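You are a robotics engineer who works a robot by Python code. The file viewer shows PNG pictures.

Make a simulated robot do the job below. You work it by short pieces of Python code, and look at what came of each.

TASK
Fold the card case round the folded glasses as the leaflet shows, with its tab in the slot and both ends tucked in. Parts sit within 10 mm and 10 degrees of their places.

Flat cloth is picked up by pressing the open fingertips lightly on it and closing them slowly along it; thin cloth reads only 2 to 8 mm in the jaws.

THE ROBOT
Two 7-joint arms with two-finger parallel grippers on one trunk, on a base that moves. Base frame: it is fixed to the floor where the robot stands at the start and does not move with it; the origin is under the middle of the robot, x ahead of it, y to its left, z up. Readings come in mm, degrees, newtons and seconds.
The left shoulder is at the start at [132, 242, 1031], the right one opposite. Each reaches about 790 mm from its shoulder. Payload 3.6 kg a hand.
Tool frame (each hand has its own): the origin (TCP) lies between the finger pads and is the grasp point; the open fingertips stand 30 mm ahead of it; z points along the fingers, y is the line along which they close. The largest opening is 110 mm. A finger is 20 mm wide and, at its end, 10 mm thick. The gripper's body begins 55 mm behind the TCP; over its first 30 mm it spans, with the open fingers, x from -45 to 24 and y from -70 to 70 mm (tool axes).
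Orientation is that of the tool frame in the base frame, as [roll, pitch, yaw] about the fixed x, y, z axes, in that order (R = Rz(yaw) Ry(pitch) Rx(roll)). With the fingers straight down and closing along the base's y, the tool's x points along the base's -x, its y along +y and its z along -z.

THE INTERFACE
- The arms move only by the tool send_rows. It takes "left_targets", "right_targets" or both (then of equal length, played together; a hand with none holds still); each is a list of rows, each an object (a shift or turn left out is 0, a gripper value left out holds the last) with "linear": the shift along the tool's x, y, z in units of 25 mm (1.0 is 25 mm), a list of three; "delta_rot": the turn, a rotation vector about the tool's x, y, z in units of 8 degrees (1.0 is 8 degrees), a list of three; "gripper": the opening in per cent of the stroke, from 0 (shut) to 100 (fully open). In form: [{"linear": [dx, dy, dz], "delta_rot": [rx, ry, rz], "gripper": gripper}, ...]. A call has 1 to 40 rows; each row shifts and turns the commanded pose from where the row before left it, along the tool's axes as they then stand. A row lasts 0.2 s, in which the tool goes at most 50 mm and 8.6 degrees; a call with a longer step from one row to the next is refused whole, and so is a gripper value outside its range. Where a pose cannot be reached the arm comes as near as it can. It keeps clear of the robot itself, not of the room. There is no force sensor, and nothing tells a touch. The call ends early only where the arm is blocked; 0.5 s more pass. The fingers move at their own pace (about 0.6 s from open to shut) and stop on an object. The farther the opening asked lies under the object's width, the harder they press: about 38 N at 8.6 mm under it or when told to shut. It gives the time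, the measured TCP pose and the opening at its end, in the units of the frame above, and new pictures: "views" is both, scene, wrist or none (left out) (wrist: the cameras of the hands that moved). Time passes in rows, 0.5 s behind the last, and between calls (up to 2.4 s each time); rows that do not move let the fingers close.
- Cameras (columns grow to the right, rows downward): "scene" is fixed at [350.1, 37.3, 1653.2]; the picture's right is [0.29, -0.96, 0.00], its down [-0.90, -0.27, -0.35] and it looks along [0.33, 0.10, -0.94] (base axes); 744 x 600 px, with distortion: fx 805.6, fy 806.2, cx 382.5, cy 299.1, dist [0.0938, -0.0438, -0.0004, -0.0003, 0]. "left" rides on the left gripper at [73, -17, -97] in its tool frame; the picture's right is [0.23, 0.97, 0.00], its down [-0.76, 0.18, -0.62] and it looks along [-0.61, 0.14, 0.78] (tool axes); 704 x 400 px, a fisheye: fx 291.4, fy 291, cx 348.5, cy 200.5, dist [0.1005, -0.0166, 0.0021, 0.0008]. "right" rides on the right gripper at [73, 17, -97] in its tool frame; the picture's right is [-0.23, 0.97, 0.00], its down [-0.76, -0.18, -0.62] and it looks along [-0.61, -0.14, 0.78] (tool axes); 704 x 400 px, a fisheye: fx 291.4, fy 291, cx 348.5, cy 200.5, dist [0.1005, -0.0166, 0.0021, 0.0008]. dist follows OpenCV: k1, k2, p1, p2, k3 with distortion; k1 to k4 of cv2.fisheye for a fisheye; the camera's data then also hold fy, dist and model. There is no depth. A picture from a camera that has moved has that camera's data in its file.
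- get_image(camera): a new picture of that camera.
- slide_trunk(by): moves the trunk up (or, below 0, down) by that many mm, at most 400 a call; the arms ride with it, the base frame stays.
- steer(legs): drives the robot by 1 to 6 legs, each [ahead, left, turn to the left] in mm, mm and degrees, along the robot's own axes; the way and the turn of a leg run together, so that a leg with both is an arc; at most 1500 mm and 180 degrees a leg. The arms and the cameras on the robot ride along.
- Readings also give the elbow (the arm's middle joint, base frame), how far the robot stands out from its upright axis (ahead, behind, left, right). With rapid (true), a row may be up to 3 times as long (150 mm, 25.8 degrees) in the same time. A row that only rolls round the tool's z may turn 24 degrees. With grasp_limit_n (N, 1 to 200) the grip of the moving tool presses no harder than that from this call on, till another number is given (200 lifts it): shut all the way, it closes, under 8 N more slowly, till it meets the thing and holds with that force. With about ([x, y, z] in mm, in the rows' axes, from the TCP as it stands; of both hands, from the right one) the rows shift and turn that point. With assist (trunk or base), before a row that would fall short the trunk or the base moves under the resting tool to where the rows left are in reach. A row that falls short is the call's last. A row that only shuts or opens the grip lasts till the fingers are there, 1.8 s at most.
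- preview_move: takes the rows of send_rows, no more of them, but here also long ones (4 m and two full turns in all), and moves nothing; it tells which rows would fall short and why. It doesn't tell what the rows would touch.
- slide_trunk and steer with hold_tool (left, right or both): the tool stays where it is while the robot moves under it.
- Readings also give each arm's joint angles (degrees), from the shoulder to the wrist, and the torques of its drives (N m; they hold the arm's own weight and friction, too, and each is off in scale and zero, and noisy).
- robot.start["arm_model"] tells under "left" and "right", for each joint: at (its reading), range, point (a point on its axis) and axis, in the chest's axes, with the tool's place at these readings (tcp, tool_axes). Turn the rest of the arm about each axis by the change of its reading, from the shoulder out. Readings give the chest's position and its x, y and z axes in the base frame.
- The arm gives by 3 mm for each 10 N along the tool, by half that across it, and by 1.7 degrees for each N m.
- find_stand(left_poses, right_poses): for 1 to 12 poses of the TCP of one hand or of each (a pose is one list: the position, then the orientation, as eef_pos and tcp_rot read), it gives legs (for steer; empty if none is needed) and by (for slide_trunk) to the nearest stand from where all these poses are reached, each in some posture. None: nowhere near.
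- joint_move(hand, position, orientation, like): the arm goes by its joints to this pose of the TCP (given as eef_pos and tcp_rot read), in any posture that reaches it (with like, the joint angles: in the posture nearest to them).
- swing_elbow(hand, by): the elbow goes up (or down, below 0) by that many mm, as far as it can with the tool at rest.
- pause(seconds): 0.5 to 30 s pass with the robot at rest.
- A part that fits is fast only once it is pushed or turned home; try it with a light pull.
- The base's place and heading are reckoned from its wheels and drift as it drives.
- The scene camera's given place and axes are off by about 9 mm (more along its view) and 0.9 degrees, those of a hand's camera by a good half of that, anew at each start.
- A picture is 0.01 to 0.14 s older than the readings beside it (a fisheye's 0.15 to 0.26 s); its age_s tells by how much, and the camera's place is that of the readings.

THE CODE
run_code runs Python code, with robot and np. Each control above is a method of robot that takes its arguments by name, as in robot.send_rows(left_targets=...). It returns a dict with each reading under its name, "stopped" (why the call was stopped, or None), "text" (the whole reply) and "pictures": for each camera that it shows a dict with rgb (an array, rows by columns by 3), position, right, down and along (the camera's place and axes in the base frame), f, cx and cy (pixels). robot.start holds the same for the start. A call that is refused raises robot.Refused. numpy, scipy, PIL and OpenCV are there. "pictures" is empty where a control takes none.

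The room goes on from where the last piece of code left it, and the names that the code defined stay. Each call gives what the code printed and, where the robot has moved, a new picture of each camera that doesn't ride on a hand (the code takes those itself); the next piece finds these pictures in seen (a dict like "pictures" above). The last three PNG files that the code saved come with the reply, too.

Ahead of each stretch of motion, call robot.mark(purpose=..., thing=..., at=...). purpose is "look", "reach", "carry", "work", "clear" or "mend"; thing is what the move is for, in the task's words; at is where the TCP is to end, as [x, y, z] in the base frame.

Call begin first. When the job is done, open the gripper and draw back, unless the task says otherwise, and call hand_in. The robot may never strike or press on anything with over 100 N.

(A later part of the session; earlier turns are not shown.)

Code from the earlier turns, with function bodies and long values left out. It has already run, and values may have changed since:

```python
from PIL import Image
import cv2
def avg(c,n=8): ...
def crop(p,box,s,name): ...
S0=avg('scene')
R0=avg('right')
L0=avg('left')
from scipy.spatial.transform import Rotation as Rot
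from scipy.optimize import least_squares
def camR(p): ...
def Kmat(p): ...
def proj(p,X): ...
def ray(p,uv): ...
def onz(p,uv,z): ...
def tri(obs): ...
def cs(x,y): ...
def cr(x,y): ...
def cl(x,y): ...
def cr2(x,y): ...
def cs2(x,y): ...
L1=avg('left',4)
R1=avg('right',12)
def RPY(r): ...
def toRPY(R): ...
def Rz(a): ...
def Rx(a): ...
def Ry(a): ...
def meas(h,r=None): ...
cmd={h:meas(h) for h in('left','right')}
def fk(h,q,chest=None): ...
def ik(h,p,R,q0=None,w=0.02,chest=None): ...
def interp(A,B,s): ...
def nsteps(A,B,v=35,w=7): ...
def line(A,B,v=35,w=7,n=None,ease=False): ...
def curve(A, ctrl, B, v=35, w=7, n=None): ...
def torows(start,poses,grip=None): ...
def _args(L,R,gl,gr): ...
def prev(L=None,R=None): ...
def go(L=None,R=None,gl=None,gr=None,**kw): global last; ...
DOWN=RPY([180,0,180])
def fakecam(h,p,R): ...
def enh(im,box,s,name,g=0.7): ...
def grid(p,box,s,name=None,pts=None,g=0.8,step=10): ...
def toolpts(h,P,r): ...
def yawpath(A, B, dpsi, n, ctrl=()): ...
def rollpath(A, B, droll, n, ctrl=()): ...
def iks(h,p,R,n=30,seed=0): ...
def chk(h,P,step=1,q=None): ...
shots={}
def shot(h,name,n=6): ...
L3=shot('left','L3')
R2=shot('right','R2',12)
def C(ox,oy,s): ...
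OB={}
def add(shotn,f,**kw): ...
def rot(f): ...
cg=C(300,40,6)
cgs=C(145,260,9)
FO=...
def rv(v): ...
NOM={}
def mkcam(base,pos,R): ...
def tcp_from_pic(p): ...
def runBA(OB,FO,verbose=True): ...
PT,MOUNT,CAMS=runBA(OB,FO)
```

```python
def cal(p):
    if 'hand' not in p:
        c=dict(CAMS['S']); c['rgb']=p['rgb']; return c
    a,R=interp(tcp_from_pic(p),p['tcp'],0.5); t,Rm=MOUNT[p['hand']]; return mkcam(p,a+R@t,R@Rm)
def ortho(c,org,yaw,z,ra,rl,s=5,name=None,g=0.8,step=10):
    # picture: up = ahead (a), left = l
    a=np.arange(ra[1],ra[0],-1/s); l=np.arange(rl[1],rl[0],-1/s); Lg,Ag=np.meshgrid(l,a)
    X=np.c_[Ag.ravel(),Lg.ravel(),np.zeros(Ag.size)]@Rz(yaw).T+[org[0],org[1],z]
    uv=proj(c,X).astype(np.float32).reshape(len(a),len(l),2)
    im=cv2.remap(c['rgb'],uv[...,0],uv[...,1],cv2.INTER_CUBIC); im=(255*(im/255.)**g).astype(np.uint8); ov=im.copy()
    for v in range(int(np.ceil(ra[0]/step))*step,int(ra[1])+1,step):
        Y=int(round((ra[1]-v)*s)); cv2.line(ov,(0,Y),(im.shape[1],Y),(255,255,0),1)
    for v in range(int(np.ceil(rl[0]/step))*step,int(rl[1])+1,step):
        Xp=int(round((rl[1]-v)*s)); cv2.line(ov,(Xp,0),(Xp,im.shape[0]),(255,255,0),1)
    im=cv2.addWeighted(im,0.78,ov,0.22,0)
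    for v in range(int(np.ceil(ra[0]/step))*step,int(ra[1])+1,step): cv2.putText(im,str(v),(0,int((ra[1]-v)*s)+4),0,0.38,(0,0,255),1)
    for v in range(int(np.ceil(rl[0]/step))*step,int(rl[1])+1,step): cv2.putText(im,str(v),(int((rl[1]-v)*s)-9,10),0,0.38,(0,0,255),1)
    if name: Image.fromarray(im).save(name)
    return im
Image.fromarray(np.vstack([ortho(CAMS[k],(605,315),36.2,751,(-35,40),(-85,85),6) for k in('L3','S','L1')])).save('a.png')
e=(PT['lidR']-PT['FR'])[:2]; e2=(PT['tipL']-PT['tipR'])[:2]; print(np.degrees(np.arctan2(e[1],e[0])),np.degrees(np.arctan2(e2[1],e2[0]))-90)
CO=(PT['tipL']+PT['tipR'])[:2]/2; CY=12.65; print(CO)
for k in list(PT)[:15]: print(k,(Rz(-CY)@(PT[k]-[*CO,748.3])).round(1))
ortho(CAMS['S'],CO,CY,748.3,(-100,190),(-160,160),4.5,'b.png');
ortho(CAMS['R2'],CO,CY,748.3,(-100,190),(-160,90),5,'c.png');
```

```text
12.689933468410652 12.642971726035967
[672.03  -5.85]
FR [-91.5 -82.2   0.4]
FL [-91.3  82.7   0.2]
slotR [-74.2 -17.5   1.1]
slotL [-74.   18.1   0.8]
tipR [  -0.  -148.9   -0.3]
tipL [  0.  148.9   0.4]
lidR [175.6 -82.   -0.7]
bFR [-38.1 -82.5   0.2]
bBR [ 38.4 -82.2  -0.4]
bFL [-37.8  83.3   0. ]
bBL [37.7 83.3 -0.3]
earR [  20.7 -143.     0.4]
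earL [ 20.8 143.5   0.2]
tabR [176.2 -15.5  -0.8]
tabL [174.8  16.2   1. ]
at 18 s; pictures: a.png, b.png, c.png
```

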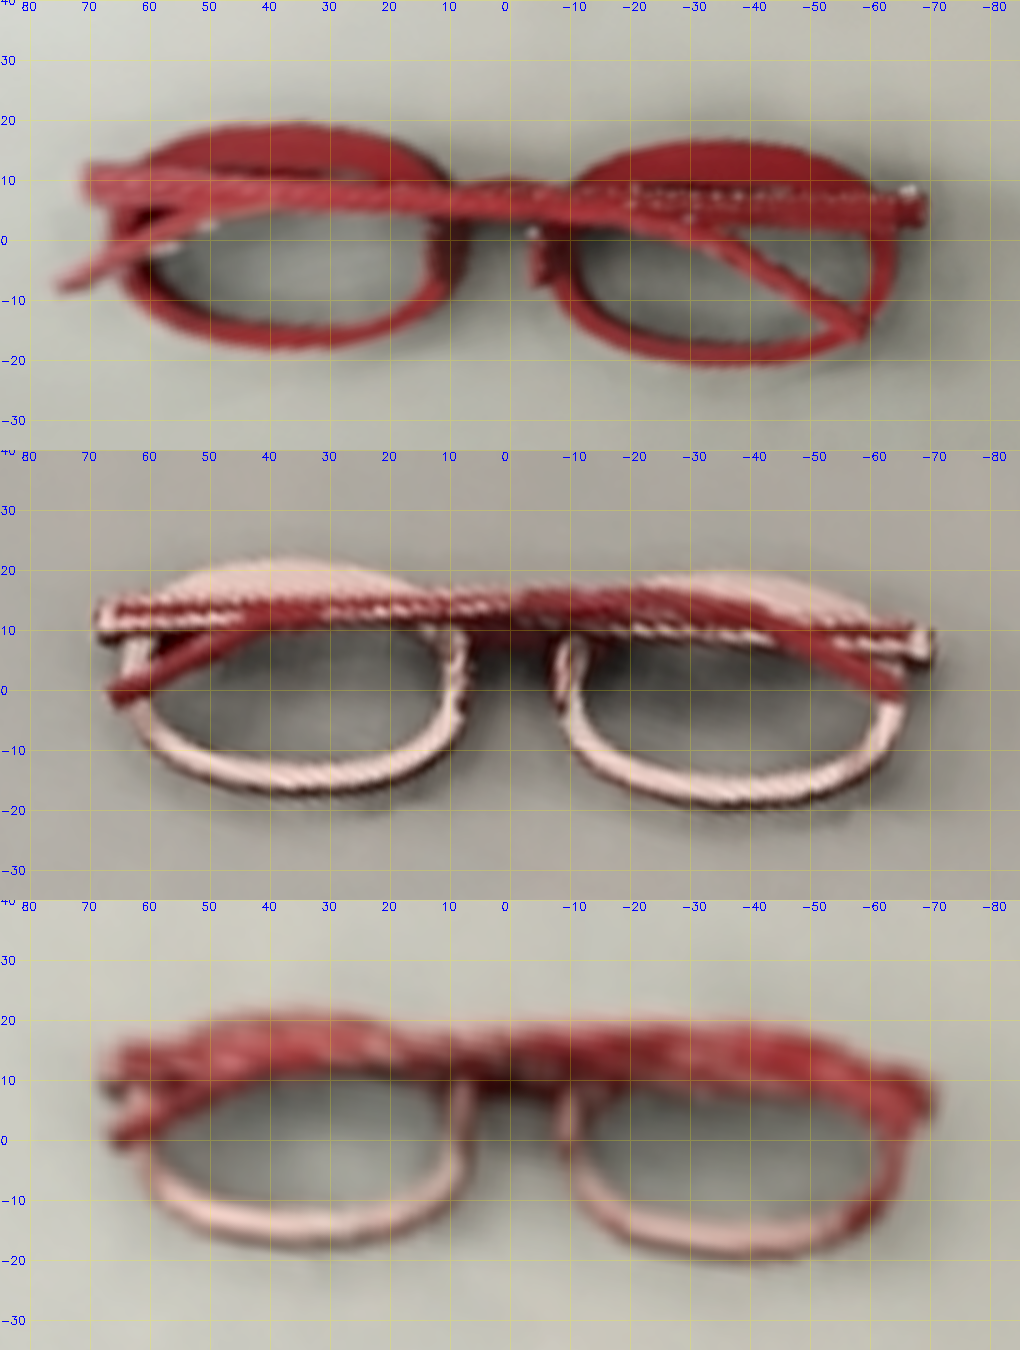

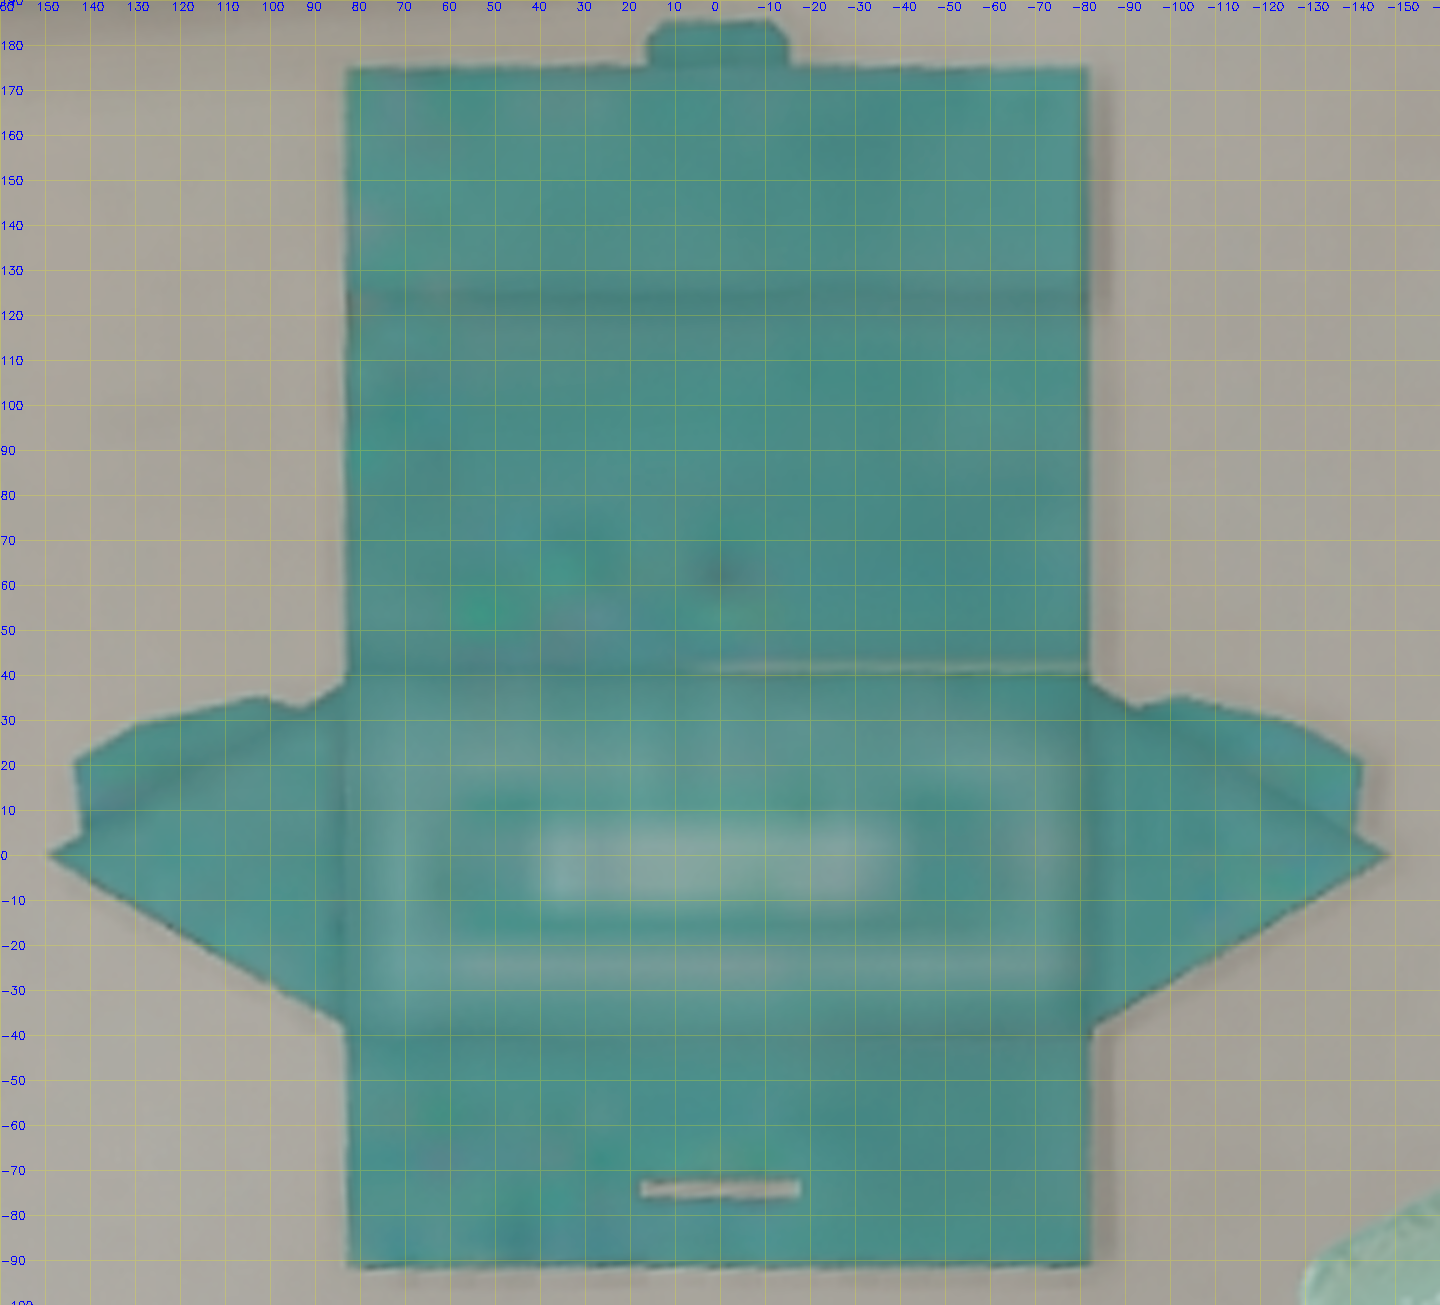

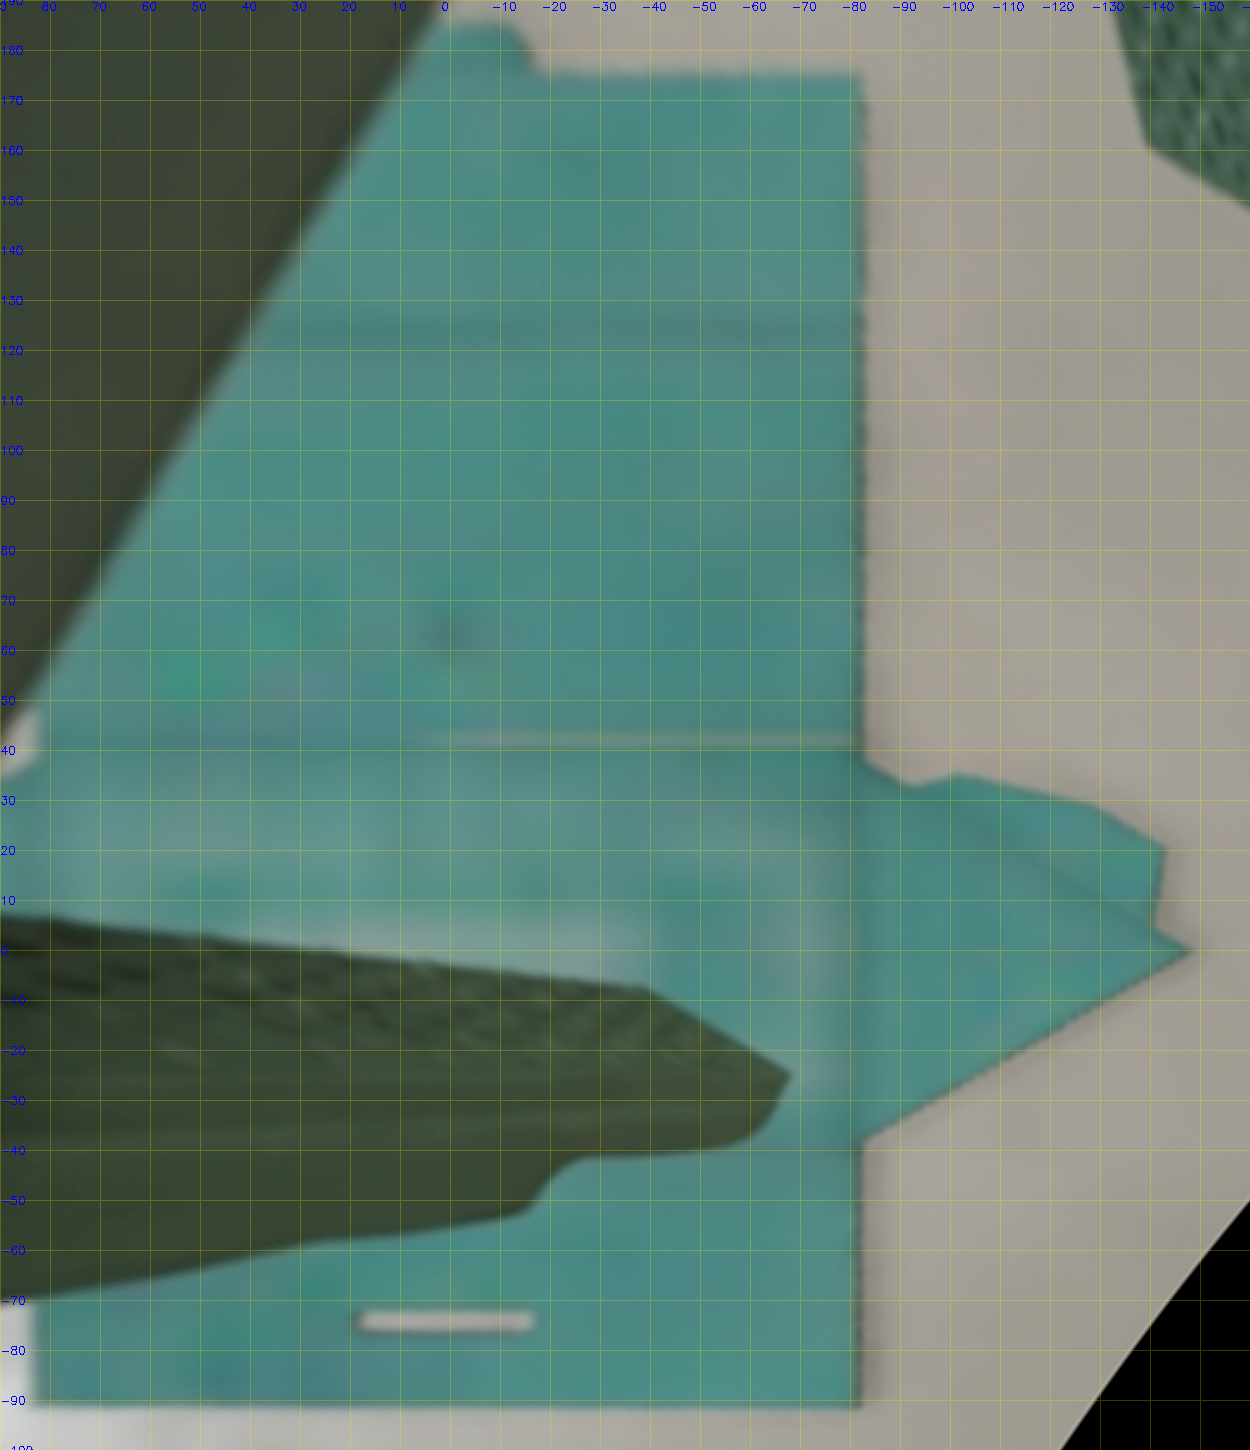

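```python
cmd['left']=(cmd['left'][0]+[-0.9,0.8,2.2],cmd['left'][1])
G=(np.array([625.2,285.2,778.7]),Rz(124.2)@DOWN)
robot.mark(purpose='reach',thing='glasses',at=G[0].tolist())
go(L=curve(cmd['left'],[[625.2,285.2,820]],G,n=7),gl=56)
L4=shot('left','L4',3)
go(L=[G]*3,gl=0,grasp_limit_n=9)
L5=shot('left','L5',3)
Image.fromarray(np.hstack([grid(L4,(240,50,480,280),3.2),grid(L5,(240,50,480,280),3.2)])).save('a.png')
```

```text
left at [624.7 284.2 780.4] err [-0.5 -1.   1.7] [ 0.  -0.   0.1] w 55.8 q [91.2, 59.4, -80.4, 112.6, 114.3, -107.4, -161.8] tq [10.3, 0.63, 5.04, 0.89, 0.15, 0.2, 0.01]
t 20.1 chest [304.2, -81.4, 1037.6]
left at [624.8 284.4 780.3] err [-0.4 -0.8  1.6] [-0.1  0.1  0. ] w 37.2 q [91.2, 59.4, -80.4, 112.5, 114.5, -107.5, -161.9] tq [9.86, 1.14, 4.75, 1.32, 0.32, 0.18, 0.06]
t 22.3 chest [304.5, -81.3, 1037.5]
at 22 s; pictures: scene, a.png
```

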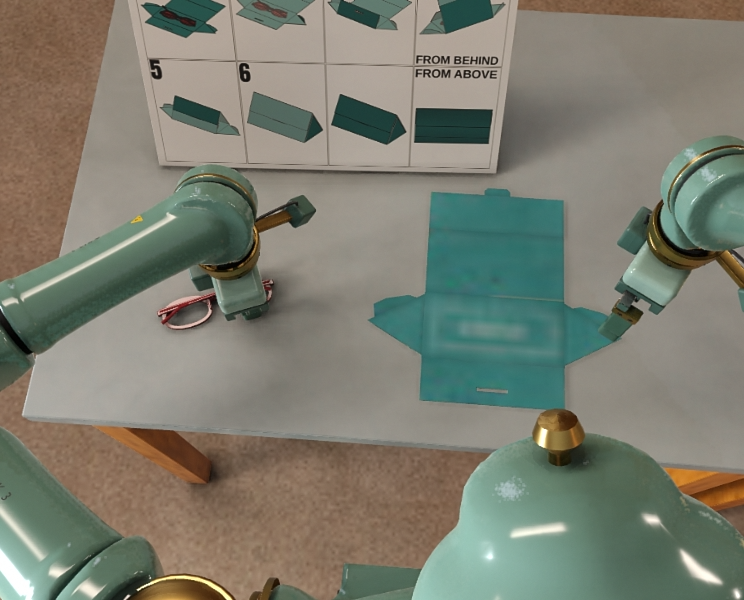

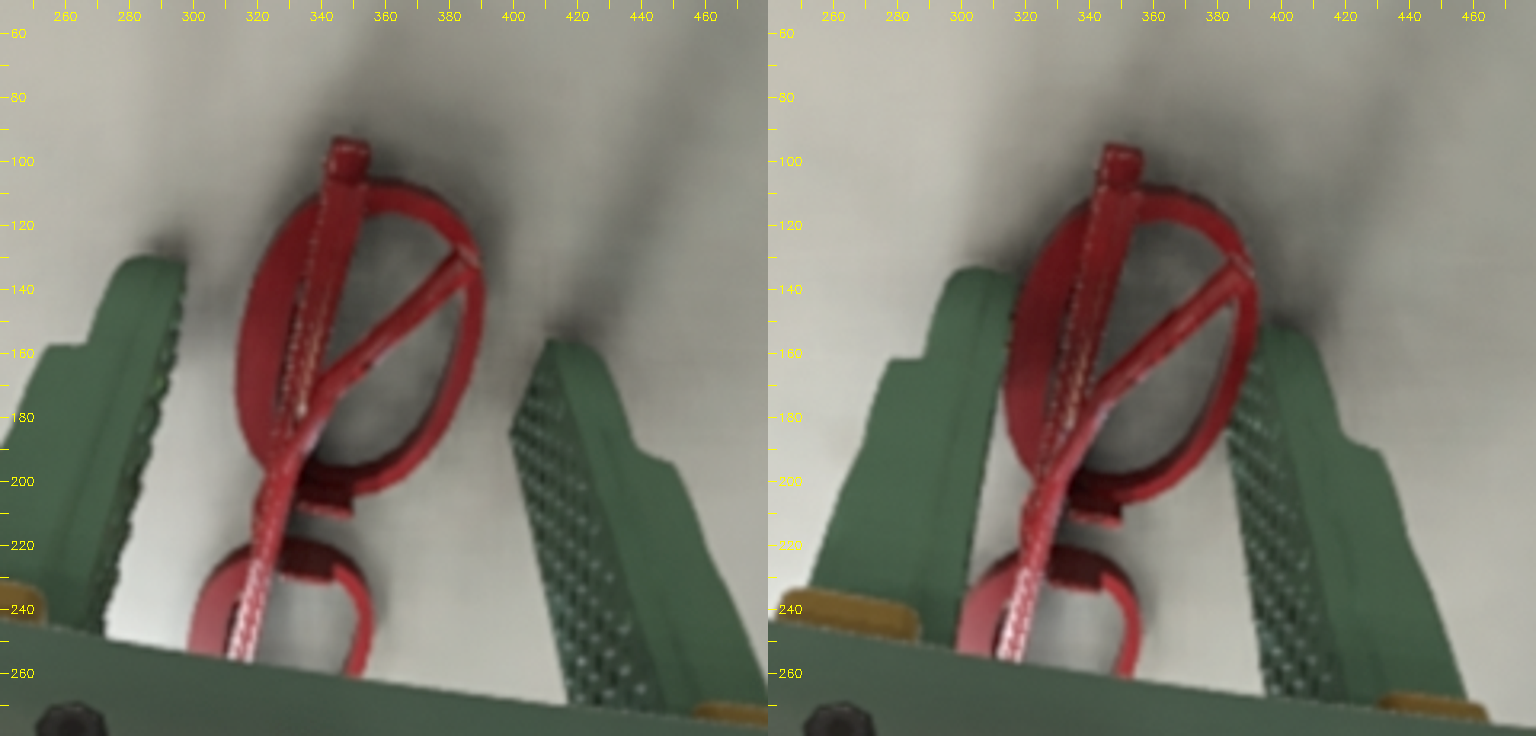

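```python
for k in('L4','L5'): print(tcp_from_pic(shots[k])[0].round(1))
def W(a,l,z=0): return np.array([*CO,0.])+Rz(CY)@np.array([a,l,0.])+[0,0,z]
PL=(W(0,35.5,795),Rz(CY-90)@DOWN)
up=(G[0]+[0,0,22],G[1])
P=[(G[0]+[0,0,6],G[1]),up]+rollpath(up,PL,-158.45,22,ctrl=[G[0]+[0,-20,85],W(0,50,870)])
robot.mark(purpose='carry',thing='glasses',at=W(0,35.5,780).tolist())
go(L=P)
L6=shot('left','L6',6); R3=shot('right','R3',6)
grid(L6,(0,0,704,400),2,'a.png',step=20); grid(R3,(250,30,620,300),4,'b.png');
```

```text
[625.1 284.9 781.9]
[625.2 285.  781.7]
left at [664.   29.9 793.5] err [-0.3  1.1 -1.5] [ 0.2 -0.3  0. ] w 37.2 q [119.3, 14.9, -110.5, 103.5, 120.5, -83.9, 19.6] tq [14.99, 0.47, 6.33, -0.34, 0.0, 0.07, 0.05]
t 27.5 chest [307.0, -80.7, 1034.5]
at 28 s; pictures: scene, a.png, b.png
```

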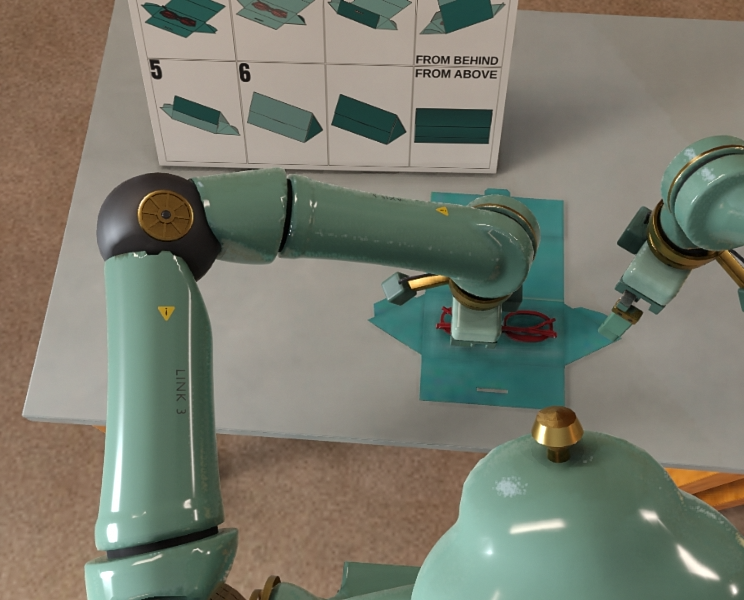

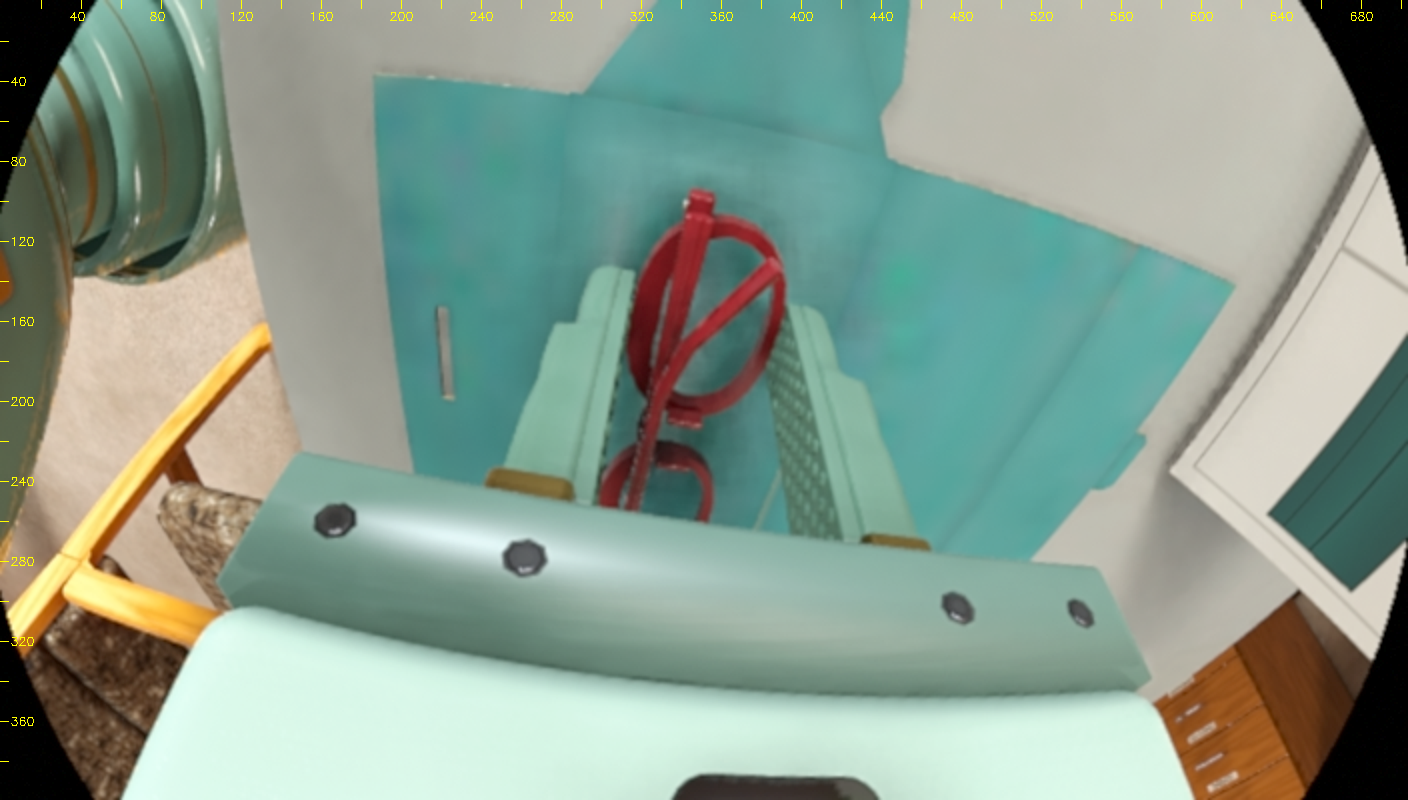

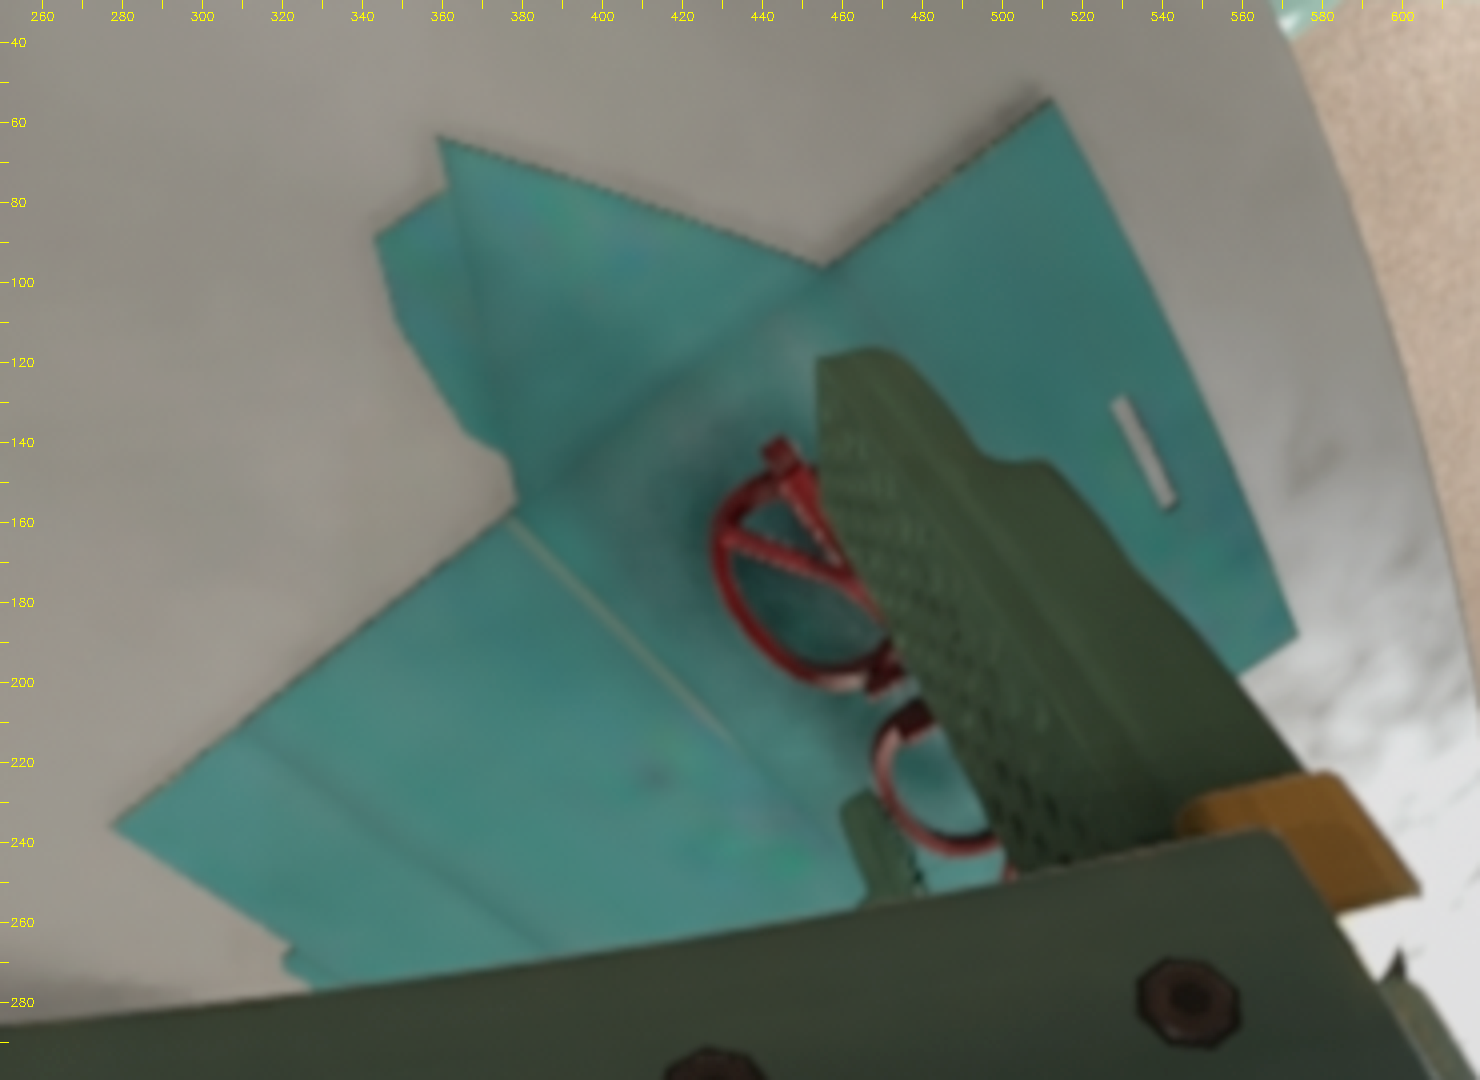

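```python
from scipy.ndimage import map_coordinates, gaussian_filter
HF,HB,HL,HT=-41.0,41.3,124.3,175.3
def hinge(P,p0,ax,ang):
    ax=np.array(ax,float); ax/=np.linalg.norm(ax); p0=np.array(p0,float)
    return (np.array(P,float)-p0)@rv(ax*ang).T+p0
def v3(L): return np.array([[a,l,0.] for a,l in L])
def panels(st):
    g=lambda k: st.get(k,0.); o={}
    o['floor']=v3([(HF,82.5),(HB,82.5),(HB,-82.5),(HF,-82.5)])
    ff=lambda P: hinge(P,(HF,0,0),(0,1,0),g('front'))
    o['front']=ff(v3([(HF,82.5),(-91.3,82.5),(-91.3,-82.5),(HF,-82.5)]))
    o['slot']=ff(v3([(-72.1,17.6),(-76.1,17.6),(-76.1,-17.6),(-72.1,-17.6),(-72.1,17.6)]))
    fb=lambda P: hinge(P,(HB,0,0),(0,-1,0),g('back'))
    fl=lambda P: fb(hinge(P,(HL,0,0),(0,-1,0),g('lid')))
    ft=lambda P: fl(hinge(P,(HT,0,0),(0,-1,0),g('tab')))
    o['back']=fb(v3([(HB,82.5),(HL,82.5),(HL,-82.5),(HB,-82.5)]))
    o['lid']=fl(v3([(HL,82.5),(HT,82.5),(HT,15.7),(HT,-15.7),(HT,-82.5),(HL,-82.5)]))
    o['tab']=ft(v3([(HT,15.7),(181.5,15.7),(185.5,11),(185.5,-11),(181.5,-15.7),(HT,-15.7)]))
    for s,nm in((1,'L'),(-1,'R')):
        fe=lambda P: hinge(P,(0,82.7,0),(1,0,0),g('end'+nm))*[1,s,1]
        o['end'+nm]=fe(v3([(-38,82.7),(0,149),(4.5,141),(32.5,92),(38,82.7)]))
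        o['ear'+nm]=fe(hinge(v3([(4.5,141),(20.8,143.3),(29,129),(35.3,101.5),(32.5,92)]),(32.5,92,0),(28,-49,0),g('ear'+nm)))
    return o
EDG={'front':[(0,1),(1,2),(2,3)],'slot':[(0,1),(1,2),(2,3),(3,4)],'back':[(0,1),(2,3)],'lid':[(0,1),(1,2),(3,4),(4,5)],'tab':[(0,1),(1,2),(2,3),(3,4),(4,5)],
     'endL':[(0,1),(1,2),(3,4)],'endR':[(0,1),(1,2),(3,4)],'earL':[(0,1),(1,2),(2,3),(3,4)],'earR':[(0,1),(1,2),(2,3),(3,4)]}
def world(st,P):
    R=Rz(st['yaw'])@Ry(st.get('pitch',0))@Rx(st.get('roll',0)); return P@R.T+[st['x'],st['y'],st['z']]
ST=dict(x=CO[0],y=CO[1],z=748.3,yaw=CY)
def overlay(c,st,box,s,name=None,g=0.8,extra=None):
    a=grid(c,box,s,g=g,step=10 if s>3 else 20); ov=a.copy()
    for k,P in panels(st).items():
        P=world(st,P); P=np.vstack([P,P[:1]]); Q=np.vstack([np.linspace(p,q,12) for p,q in zip(P[:-1],P[1:])])
        uv=(proj(c,Q)+.5-box[:2])*s
        cv2.polylines(ov,[np.clip(uv*16,-1e6,1e6).astype(np.int32)],False,(255,255,0),1,cv2.LINE_AA,4)
    if extra is not None:
        for u,v in extra: cv2.circle(ov,(int((u+.5-box[0])*s),int((v+.5-box[1])*s)),2,(255,0,0),-1)
    a=cv2.addWeighted(a,0.4,ov,0.6,0)
    if name: Image.fromarray(a).save(name)
    return a
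def efit(cams,st,free,use=None,rng=(6,3,2,2),minc=25,prior=None):
    # edges of the card against the grey table
    st=dict(st); cams=cams if isinstance(cams,list) else [cams]; st0=dict(st)
    smp=[]
    pn=panels(st)
    for k in (use or EDG):
        for i,j in EDG[k]:
            L=np.linalg.norm(pn[k][i]-pn[k][j]); n=max(1,int(L/2.5))
            smp+=[(k,i,j,t) for t in (np.linspace(1.5/L,1-1.5/L,n) if n>1 else [0.5])]
    def pts(st,dt=0):
        pn=panels(st); return world(st,np.array([pn[k][i]*(1-t-dt)+pn[k][j]*(t+dt) for k,i,j,t in smp]))
    for R_ in rng:
        X=pts(st); X2=pts(st,0.01); data=[]
        for c in cams:
            I=c['rgb'].astype(float); uv=proj(c,X); tg=proj(c,X2)-uv; tg/=np.linalg.norm(tg,axis=1)[:,None]+1e-9; nn=np.c_[-tg[:,1],tg[:,0]]
            d=np.arange(-R_-3,R_+3.01,0.25); U=uv[:,None,:]+d[None,:,None]*nn[:,None,:]
            pr=np.stack([map_coordinates(I[...,ch],[U[...,1],U[...,0]],order=1,mode='constant') for ch in range(3)],-1)
            Y=pr@[0.55,0.35,0.1]; gr=np.abs(Y[:,16:-8]-Y[:,8:-16]); dd=d[12:-12]
            b=gr.argmax(1); ok=np.zeros(len(X),bool); off=np.zeros(len(X))
            for m in range(len(X)):
                if b[m] in(0,len(dd)-1) or not(4<uv[m,0]<I.shape[1]-5 and 4<uv[m,1]<I.shape[0]-5): continue
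                A_,B_=pr[m,b[m]],pr[m,b[m]+24]
                if A_[0]>B_[0]: A_,B_=B_,A_
                if B_[0]-A_[0]<minc or A_[2]<1.2*A_[0] or A_[2]<0.86*A_[1] or B_[1]>1.15*B_[0]: continue
                w=np.clip(gr[m]-0.6*gr[m,b[m]],0,None)*(np.abs(dd-dd[b[m]])<1.6); off[m]=(w*dd).sum()/w.sum(); ok[m]=True
            data.append((c,ok,uv+off[:,None]*nn,nn))
        def f(x):
            s2={**st,**dict(zip(free,x))}; X=pts(s2)
            r=[((proj(c,X[ok])-u[ok])*nn[ok]).sum(1) for c,ok,u,nn in data if ok.any()]
            r.append(np.array([(v-st0.get(k,0))*(prior or {}).get(k,0.01) for k,v in zip(free,x)]))
            return np.concatenate(r)
        s=least_squares(f,[st.get(k,0.) for k in free],loss='cauchy',f_scale=0.5,diff_step=None,x_scale=1.0)
        st.update(dict(zip(free,s.x)))
    print('fit n',[int(d[1].sum()) for d in data],'med',np.median(np.abs(s.fun)).round(2),{k:round(float(st[k]),2) for k in free})
    return st,[u[ok] for c,ok,u,nn in data]
for nm in('L1','R1','R2','L6','R3'):
    c=cal(shots[nm]); s_,e=efit(c,ST,['x','y','z','yaw','pitch','roll']); s_,e=efit(c,ST,['x','y','z','yaw'])
    if nm=='L6': overlay(c,s_,(170,0,640,290),3.2,'a.png',extra=e[0])
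efit(cal(S0),ST,['x','y','z','yaw'])[0]
print(tcp_from_pic(L6)[0],L6['tcp'][0],cmd['left'][0])
```

```text
fit n [290] med 0.1 {'x': 672.97, 'y': -6.47, 'z': 748.87, 'yaw': 12.72, 'pitch': 0.22, 'roll': -0.28}
fit n [289] med 0.1 {'x': 672.88, 'y': -6.43, 'z': 749.2, 'yaw': 12.8}
fit n [279] med 0.08 {'x': 671.88, 'y': -5.46, 'z': 748.81, 'yaw': 12.86, 'pitch': 0.19, 'roll': 0.03}
fit n [279] med 0.09 {'x': 671.85, 'y': -5.42, 'z': 748.51, 'yaw': 12.85}
fit n [267] med 0.11 {'x': 671.22, 'y': -6.91, 'z': 749.43, 'yaw': 12.47, 'pitch': 0.23, 'roll': 0.18}
fit n [269] med 0.15 {'x': 671.08, 'y': -6.91, 'z': 749.1, 'yaw': 12.44}
fit n [242] med 0.16 {'x': 674.16, 'y': -6.44, 'z': 747.66, 'yaw': 14.35, 'pitch': -0.24, 'roll': 0.3}
fit n [241] med 0.22 {'x': 674.5, 'y': -6.4, 'z': 748.09, 'yaw': 14.35}
fit n [261] med 0.1 {'x': 672.83, 'y': -5.0, 'z': 749.02, 'yaw': 12.77, 'pitch': 0.01, 'roll': 0.25}
fit n [262] med 0.09 {'x': 672.8, 'y': -5.09, 'z': 748.84, 'yaw': 12.78}
fit n [406] med 0.13 {'x': 670.88, 'y': -5.32, 'z': 750.63, 'yaw': 12.71}
[666.39  28.1  794.46] [664.   29.9 793.5] [664.25  28.79 795.  ]
at 28 s; pictures: a.png
```

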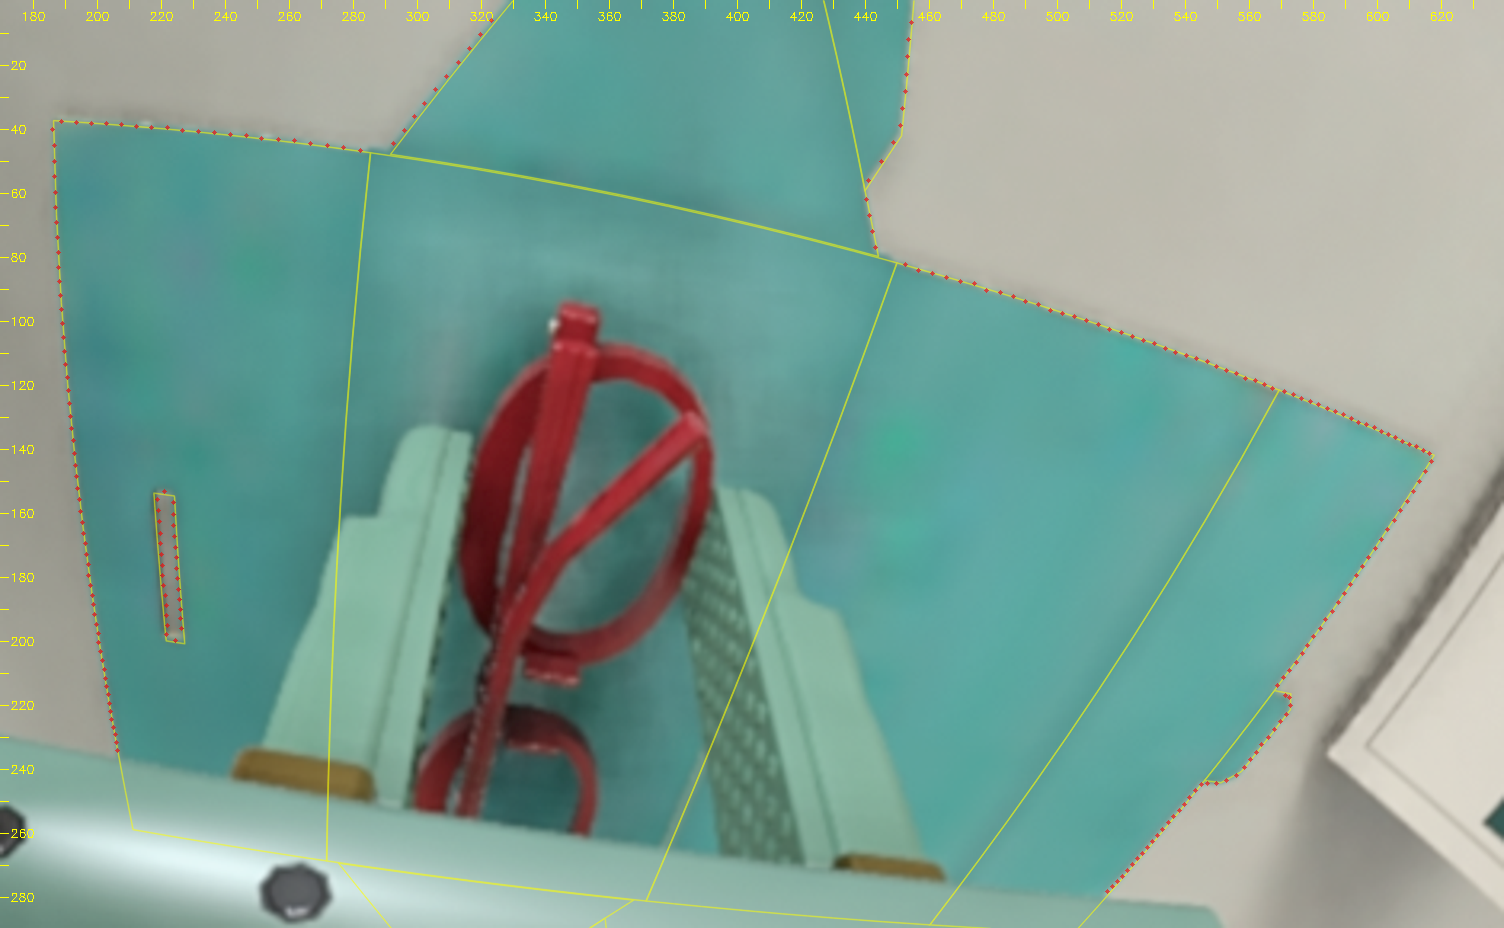

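```python
rr=robot.get_image(camera='left'); print({k:v for k,v in rr.items() if k not in('pictures',)})
L6=shot('left','L6',4); R3=shot('right','R3',4)
for nm in('L6','R3'):
    c=cal(shots[nm]); s_,e=efit(c,ST,['x','y','z','yaw','pitch','roll']); s_,e=efit(c,ST,['x','y','z','yaw']); print(tcp_from_pic(shots[nm])[0],shots[nm]['tcp'][0])
```

```text
{'stopped': None, 'text': 'taken', 'taken': ''}
fit n [242] med 0.16 {'x': 674.16, 'y': -6.44, 'z': 747.66, 'yaw': 14.35, 'pitch': -0.24, 'roll': 0.3}
fit n [241] med 0.22 {'x': 674.5, 'y': -6.4, 'z': 748.09, 'yaw': 14.34}
[666.39  28.1  794.46] [664.   29.9 793.5]
fit n [261] med 0.1 {'x': 672.83, 'y': -5.0, 'z': 749.02, 'yaw': 12.77, 'pitch': 0.01, 'roll': 0.25}
fit n [262] med 0.1 {'x': 672.8, 'y': -5.09, 'z': 748.84, 'yaw': 12.77}
[ 728.74 -134.51  870.22] [ 728.9 -135.8  869.6]
at 28 s; pictures: none, as the robot has not moved
```

```python
PD=(W(0,35.5,782.3),PL[1])
robot.mark(purpose='carry',thing='glasses',at=PD[0].tolist())
go(L=line(cmd['left'],PD,n=3,ease=True)+[PD]*3,gl=[None]*4+[52,52])
L7=shot('left','L7',4); c=cal(L7); s_,e=efit(c,ST,['x','y','z','yaw','pitch','roll']); s_,e=efit(c,ST,['x','y','z','yaw']); print(tcp_from_pic(L7)[0],L7['tcp'][0])
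overlay(c,s_,(170,0,640,290),3.2,'a.png',extra=e[0])
R4=shot('right','R4',4); ortho(cal(R4),CO,CY,752,(-60,60),(-100,100),6,'b.png');
```

```text
left at [663.9  29.5 781.9] err [-0.4  0.7 -0.4] [ 0.2 -0.2 -0.1] w 51.9 q [117.8, 14.6, -111.0, 103.3, 118.7, -83.1, 19.5] tq [14.05, -0.78, 5.61, -0.13, 0.22, 0.14, 0.06]
t 29.0 chest [306.9, -80.6, 1034.6]
fit n [229] med 0.19 {'x': 670.88, 'y': -5.74, 'z': 750.13, 'yaw': 12.94, 'pitch': 0.17, 'roll': 0.31}
fit n [227] med 0.18 {'x': 670.69, 'y': -5.91, 'z': 750.04, 'yaw': 12.98}
[664.42  28.95 782.94] [663.9  29.5 781.9]
at 29 s; pictures: scene, a.png, b.png
```

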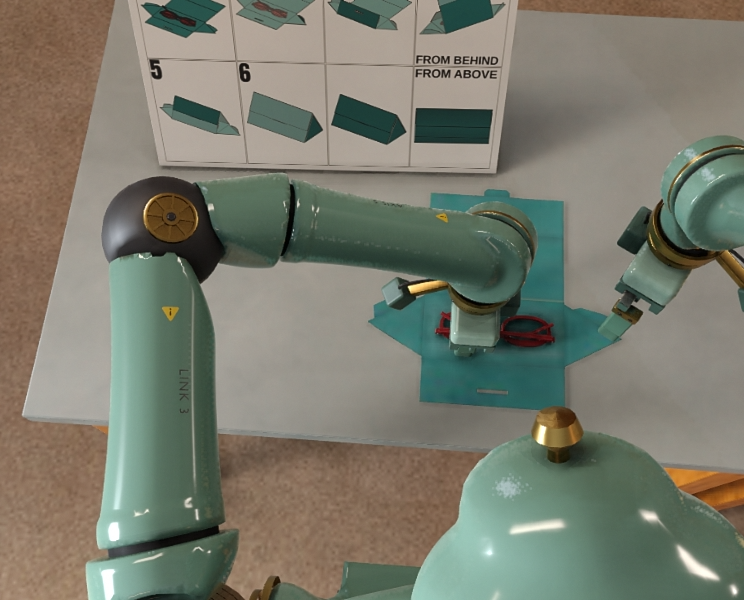

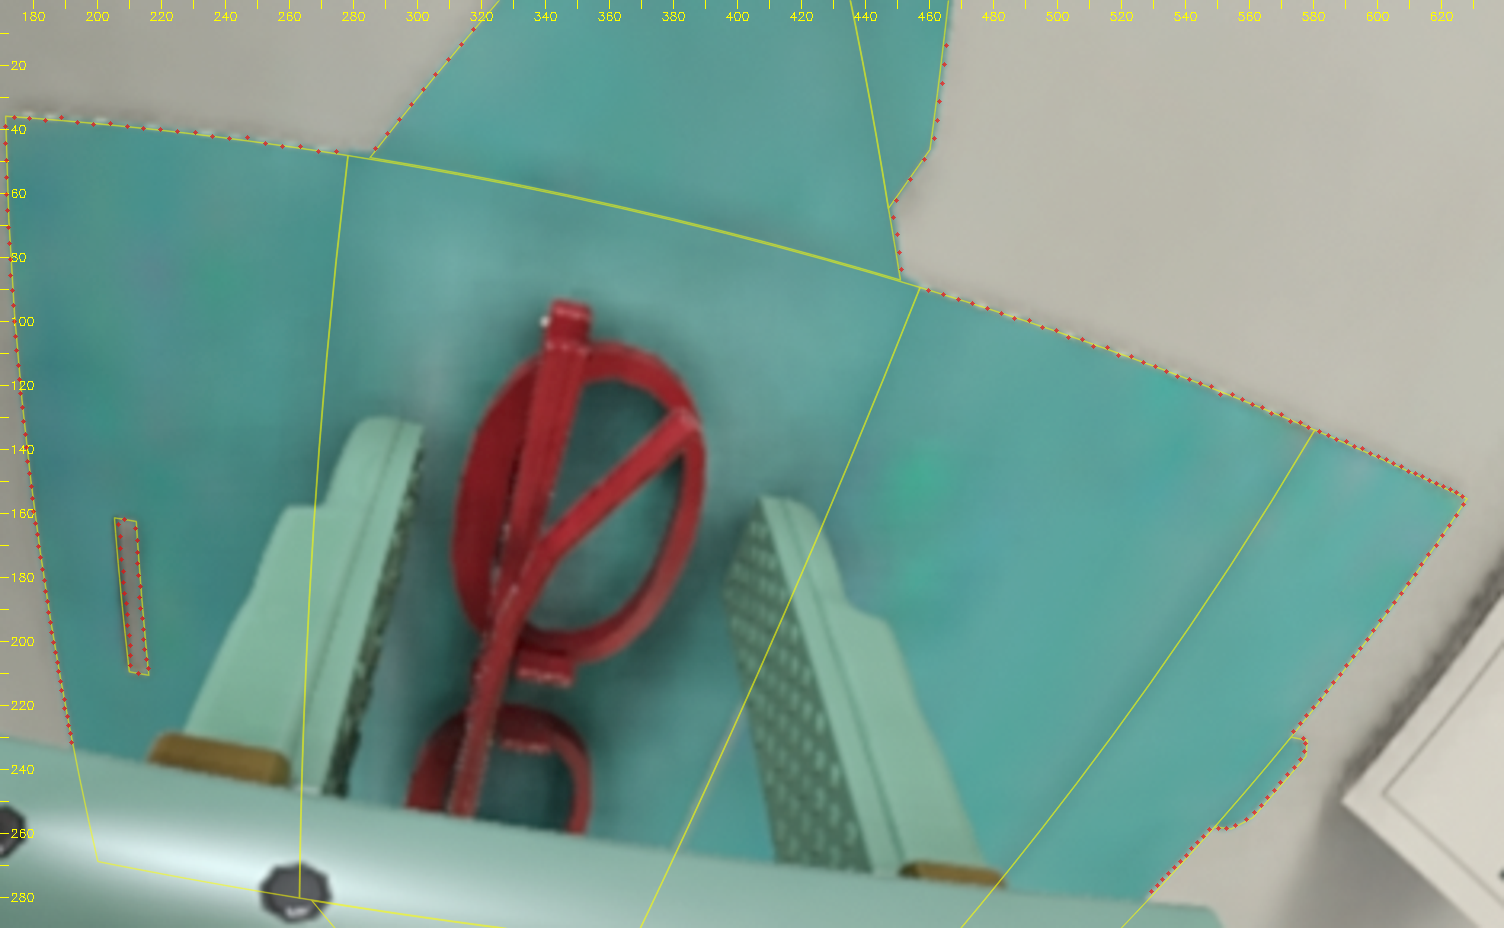

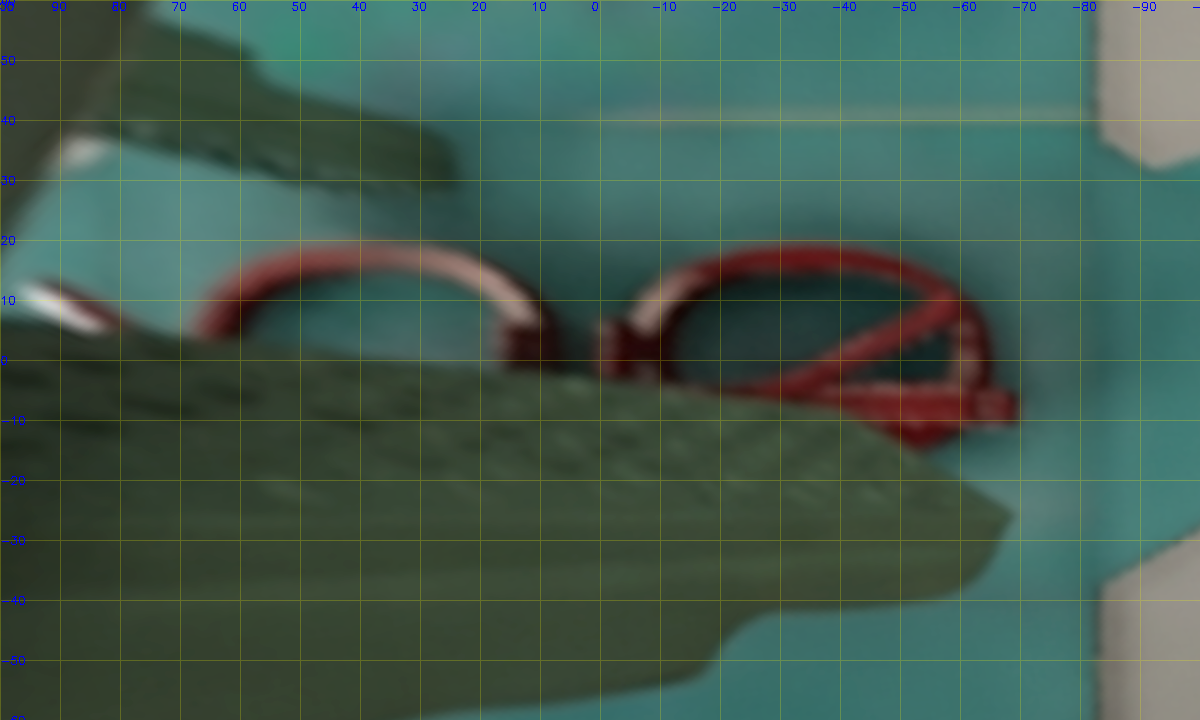

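```python
ST.update(x=670.9,y=-5.8,z=749.8,yaw=12.85)
def CW(a,l,z=0,st=None): return world(st or ST,np.array([a,l,z],float))
def CD(a,l,z=0,st=None): return Rz((st or ST)['yaw'])@np.array([a,l,z],float)
ZZ=np.array([0,0,1.])
def earframe(side,t=38):
    n=CD(0.868,0.496*side); tt=CD(-0.496,0.868*side); return CW(32.5,92*side)+t*tt,n,tt
def pinchpose(E,n,sy,phi,w,d,press,r=3.):
    # sy=+1: tool +y finger is the outer one. thumb pad at s=-d when upright
    f=np.radians(phi); yo=n*np.cos(f)+ZZ*np.sin(f); zt=n*np.sin(f)-ZZ*np.cos(f); y=sy*yo
    R=np.c_[np.cross(y,zt),y,zt]
    if phi<=0: p=E-d*n-press*ZZ-(-w/2*yo+30*zt)
    else: p=E+(-d-10+r-r*f)*n+(r-press)*ZZ-((-w/2-10+r)*yo+(30-r)*zt)
    return p,R
E,n,tt=earframe(1)
A=pinchpose(E,n,1,-1.0,49,30,-5)
up=(cmd['left'][0]+[0,0,18],cmd['left'][1])
P=[up]+curve(up,[up[0]+[0,0,45],A[0]+[0,0,70]],A,n=10)+[A]
for p,R in P: print((Rz(-ST['yaw'])@(p-CW(0,0,30))).round(0),end=' ')
prev(L=P+[pinchpose(E,n,1,25,35,30,3)])
robot.mark(purpose='reach',thing='left ear of the card case',at=A[0].tolist())
go(L=P,gl=[None]*5+[49]*7)
def look(h,name,free=('x','y','z','yaw'),box=(0,0,704,400),s=2,file='a.png',st=None,n=4,**kw):
    p=shot(h,name,n); c=cal(p); s_=st or ST; e=[None]
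    if free: s_,e=efit(c,s_,list(free),**kw)
    overlay(c,s_,box,s,file,extra=e[0]); return s_,c
s_,c=look('left','L8',('x','y','z','yaw','pitch','roll'))
print(tcp_from_pic(shots['L8'])[0],shots['L8']['tcp'][0],cmd['left'][0])
```

```text
[ 1. 35. 20.] [ 1. 36. 29.] [ 2. 41. 40.] [ 3. 52. 49.] [ 4. 68. 55.] [ 6. 85. 55.] [  7. 101.  49.] [  8. 113.  38.] [  9. 120.  25.] [  9. 122.  13.] [  9. 123.   5.] [  9. 123.   5.] every row is in reach
left at [653.3 114.5 783.2] err [ 0.6 -1.2 -1.2] [ 0.1  0.1 -0.1] w 48.9 q [122.1, 28.6, -117.0, 110.3, 118.2, -79.1, 39.5] tq [14.7, -0.14, 5.93, -0.36, -0.01, 0.1, 0.04]
t 31.6 chest [306.9, -80.5, 1034.6]
fit n [206] med 0.18 {'x': 671.44, 'y': -6.64, 'z': 747.7, 'yaw': 13.12, 'pitch': 0.49, 'roll': 0.21}
[653.46 115.65 783.88] [653.3 114.5 783.2] [652.75 115.72 784.37]
at 32 s; pictures: scene, a.png
```

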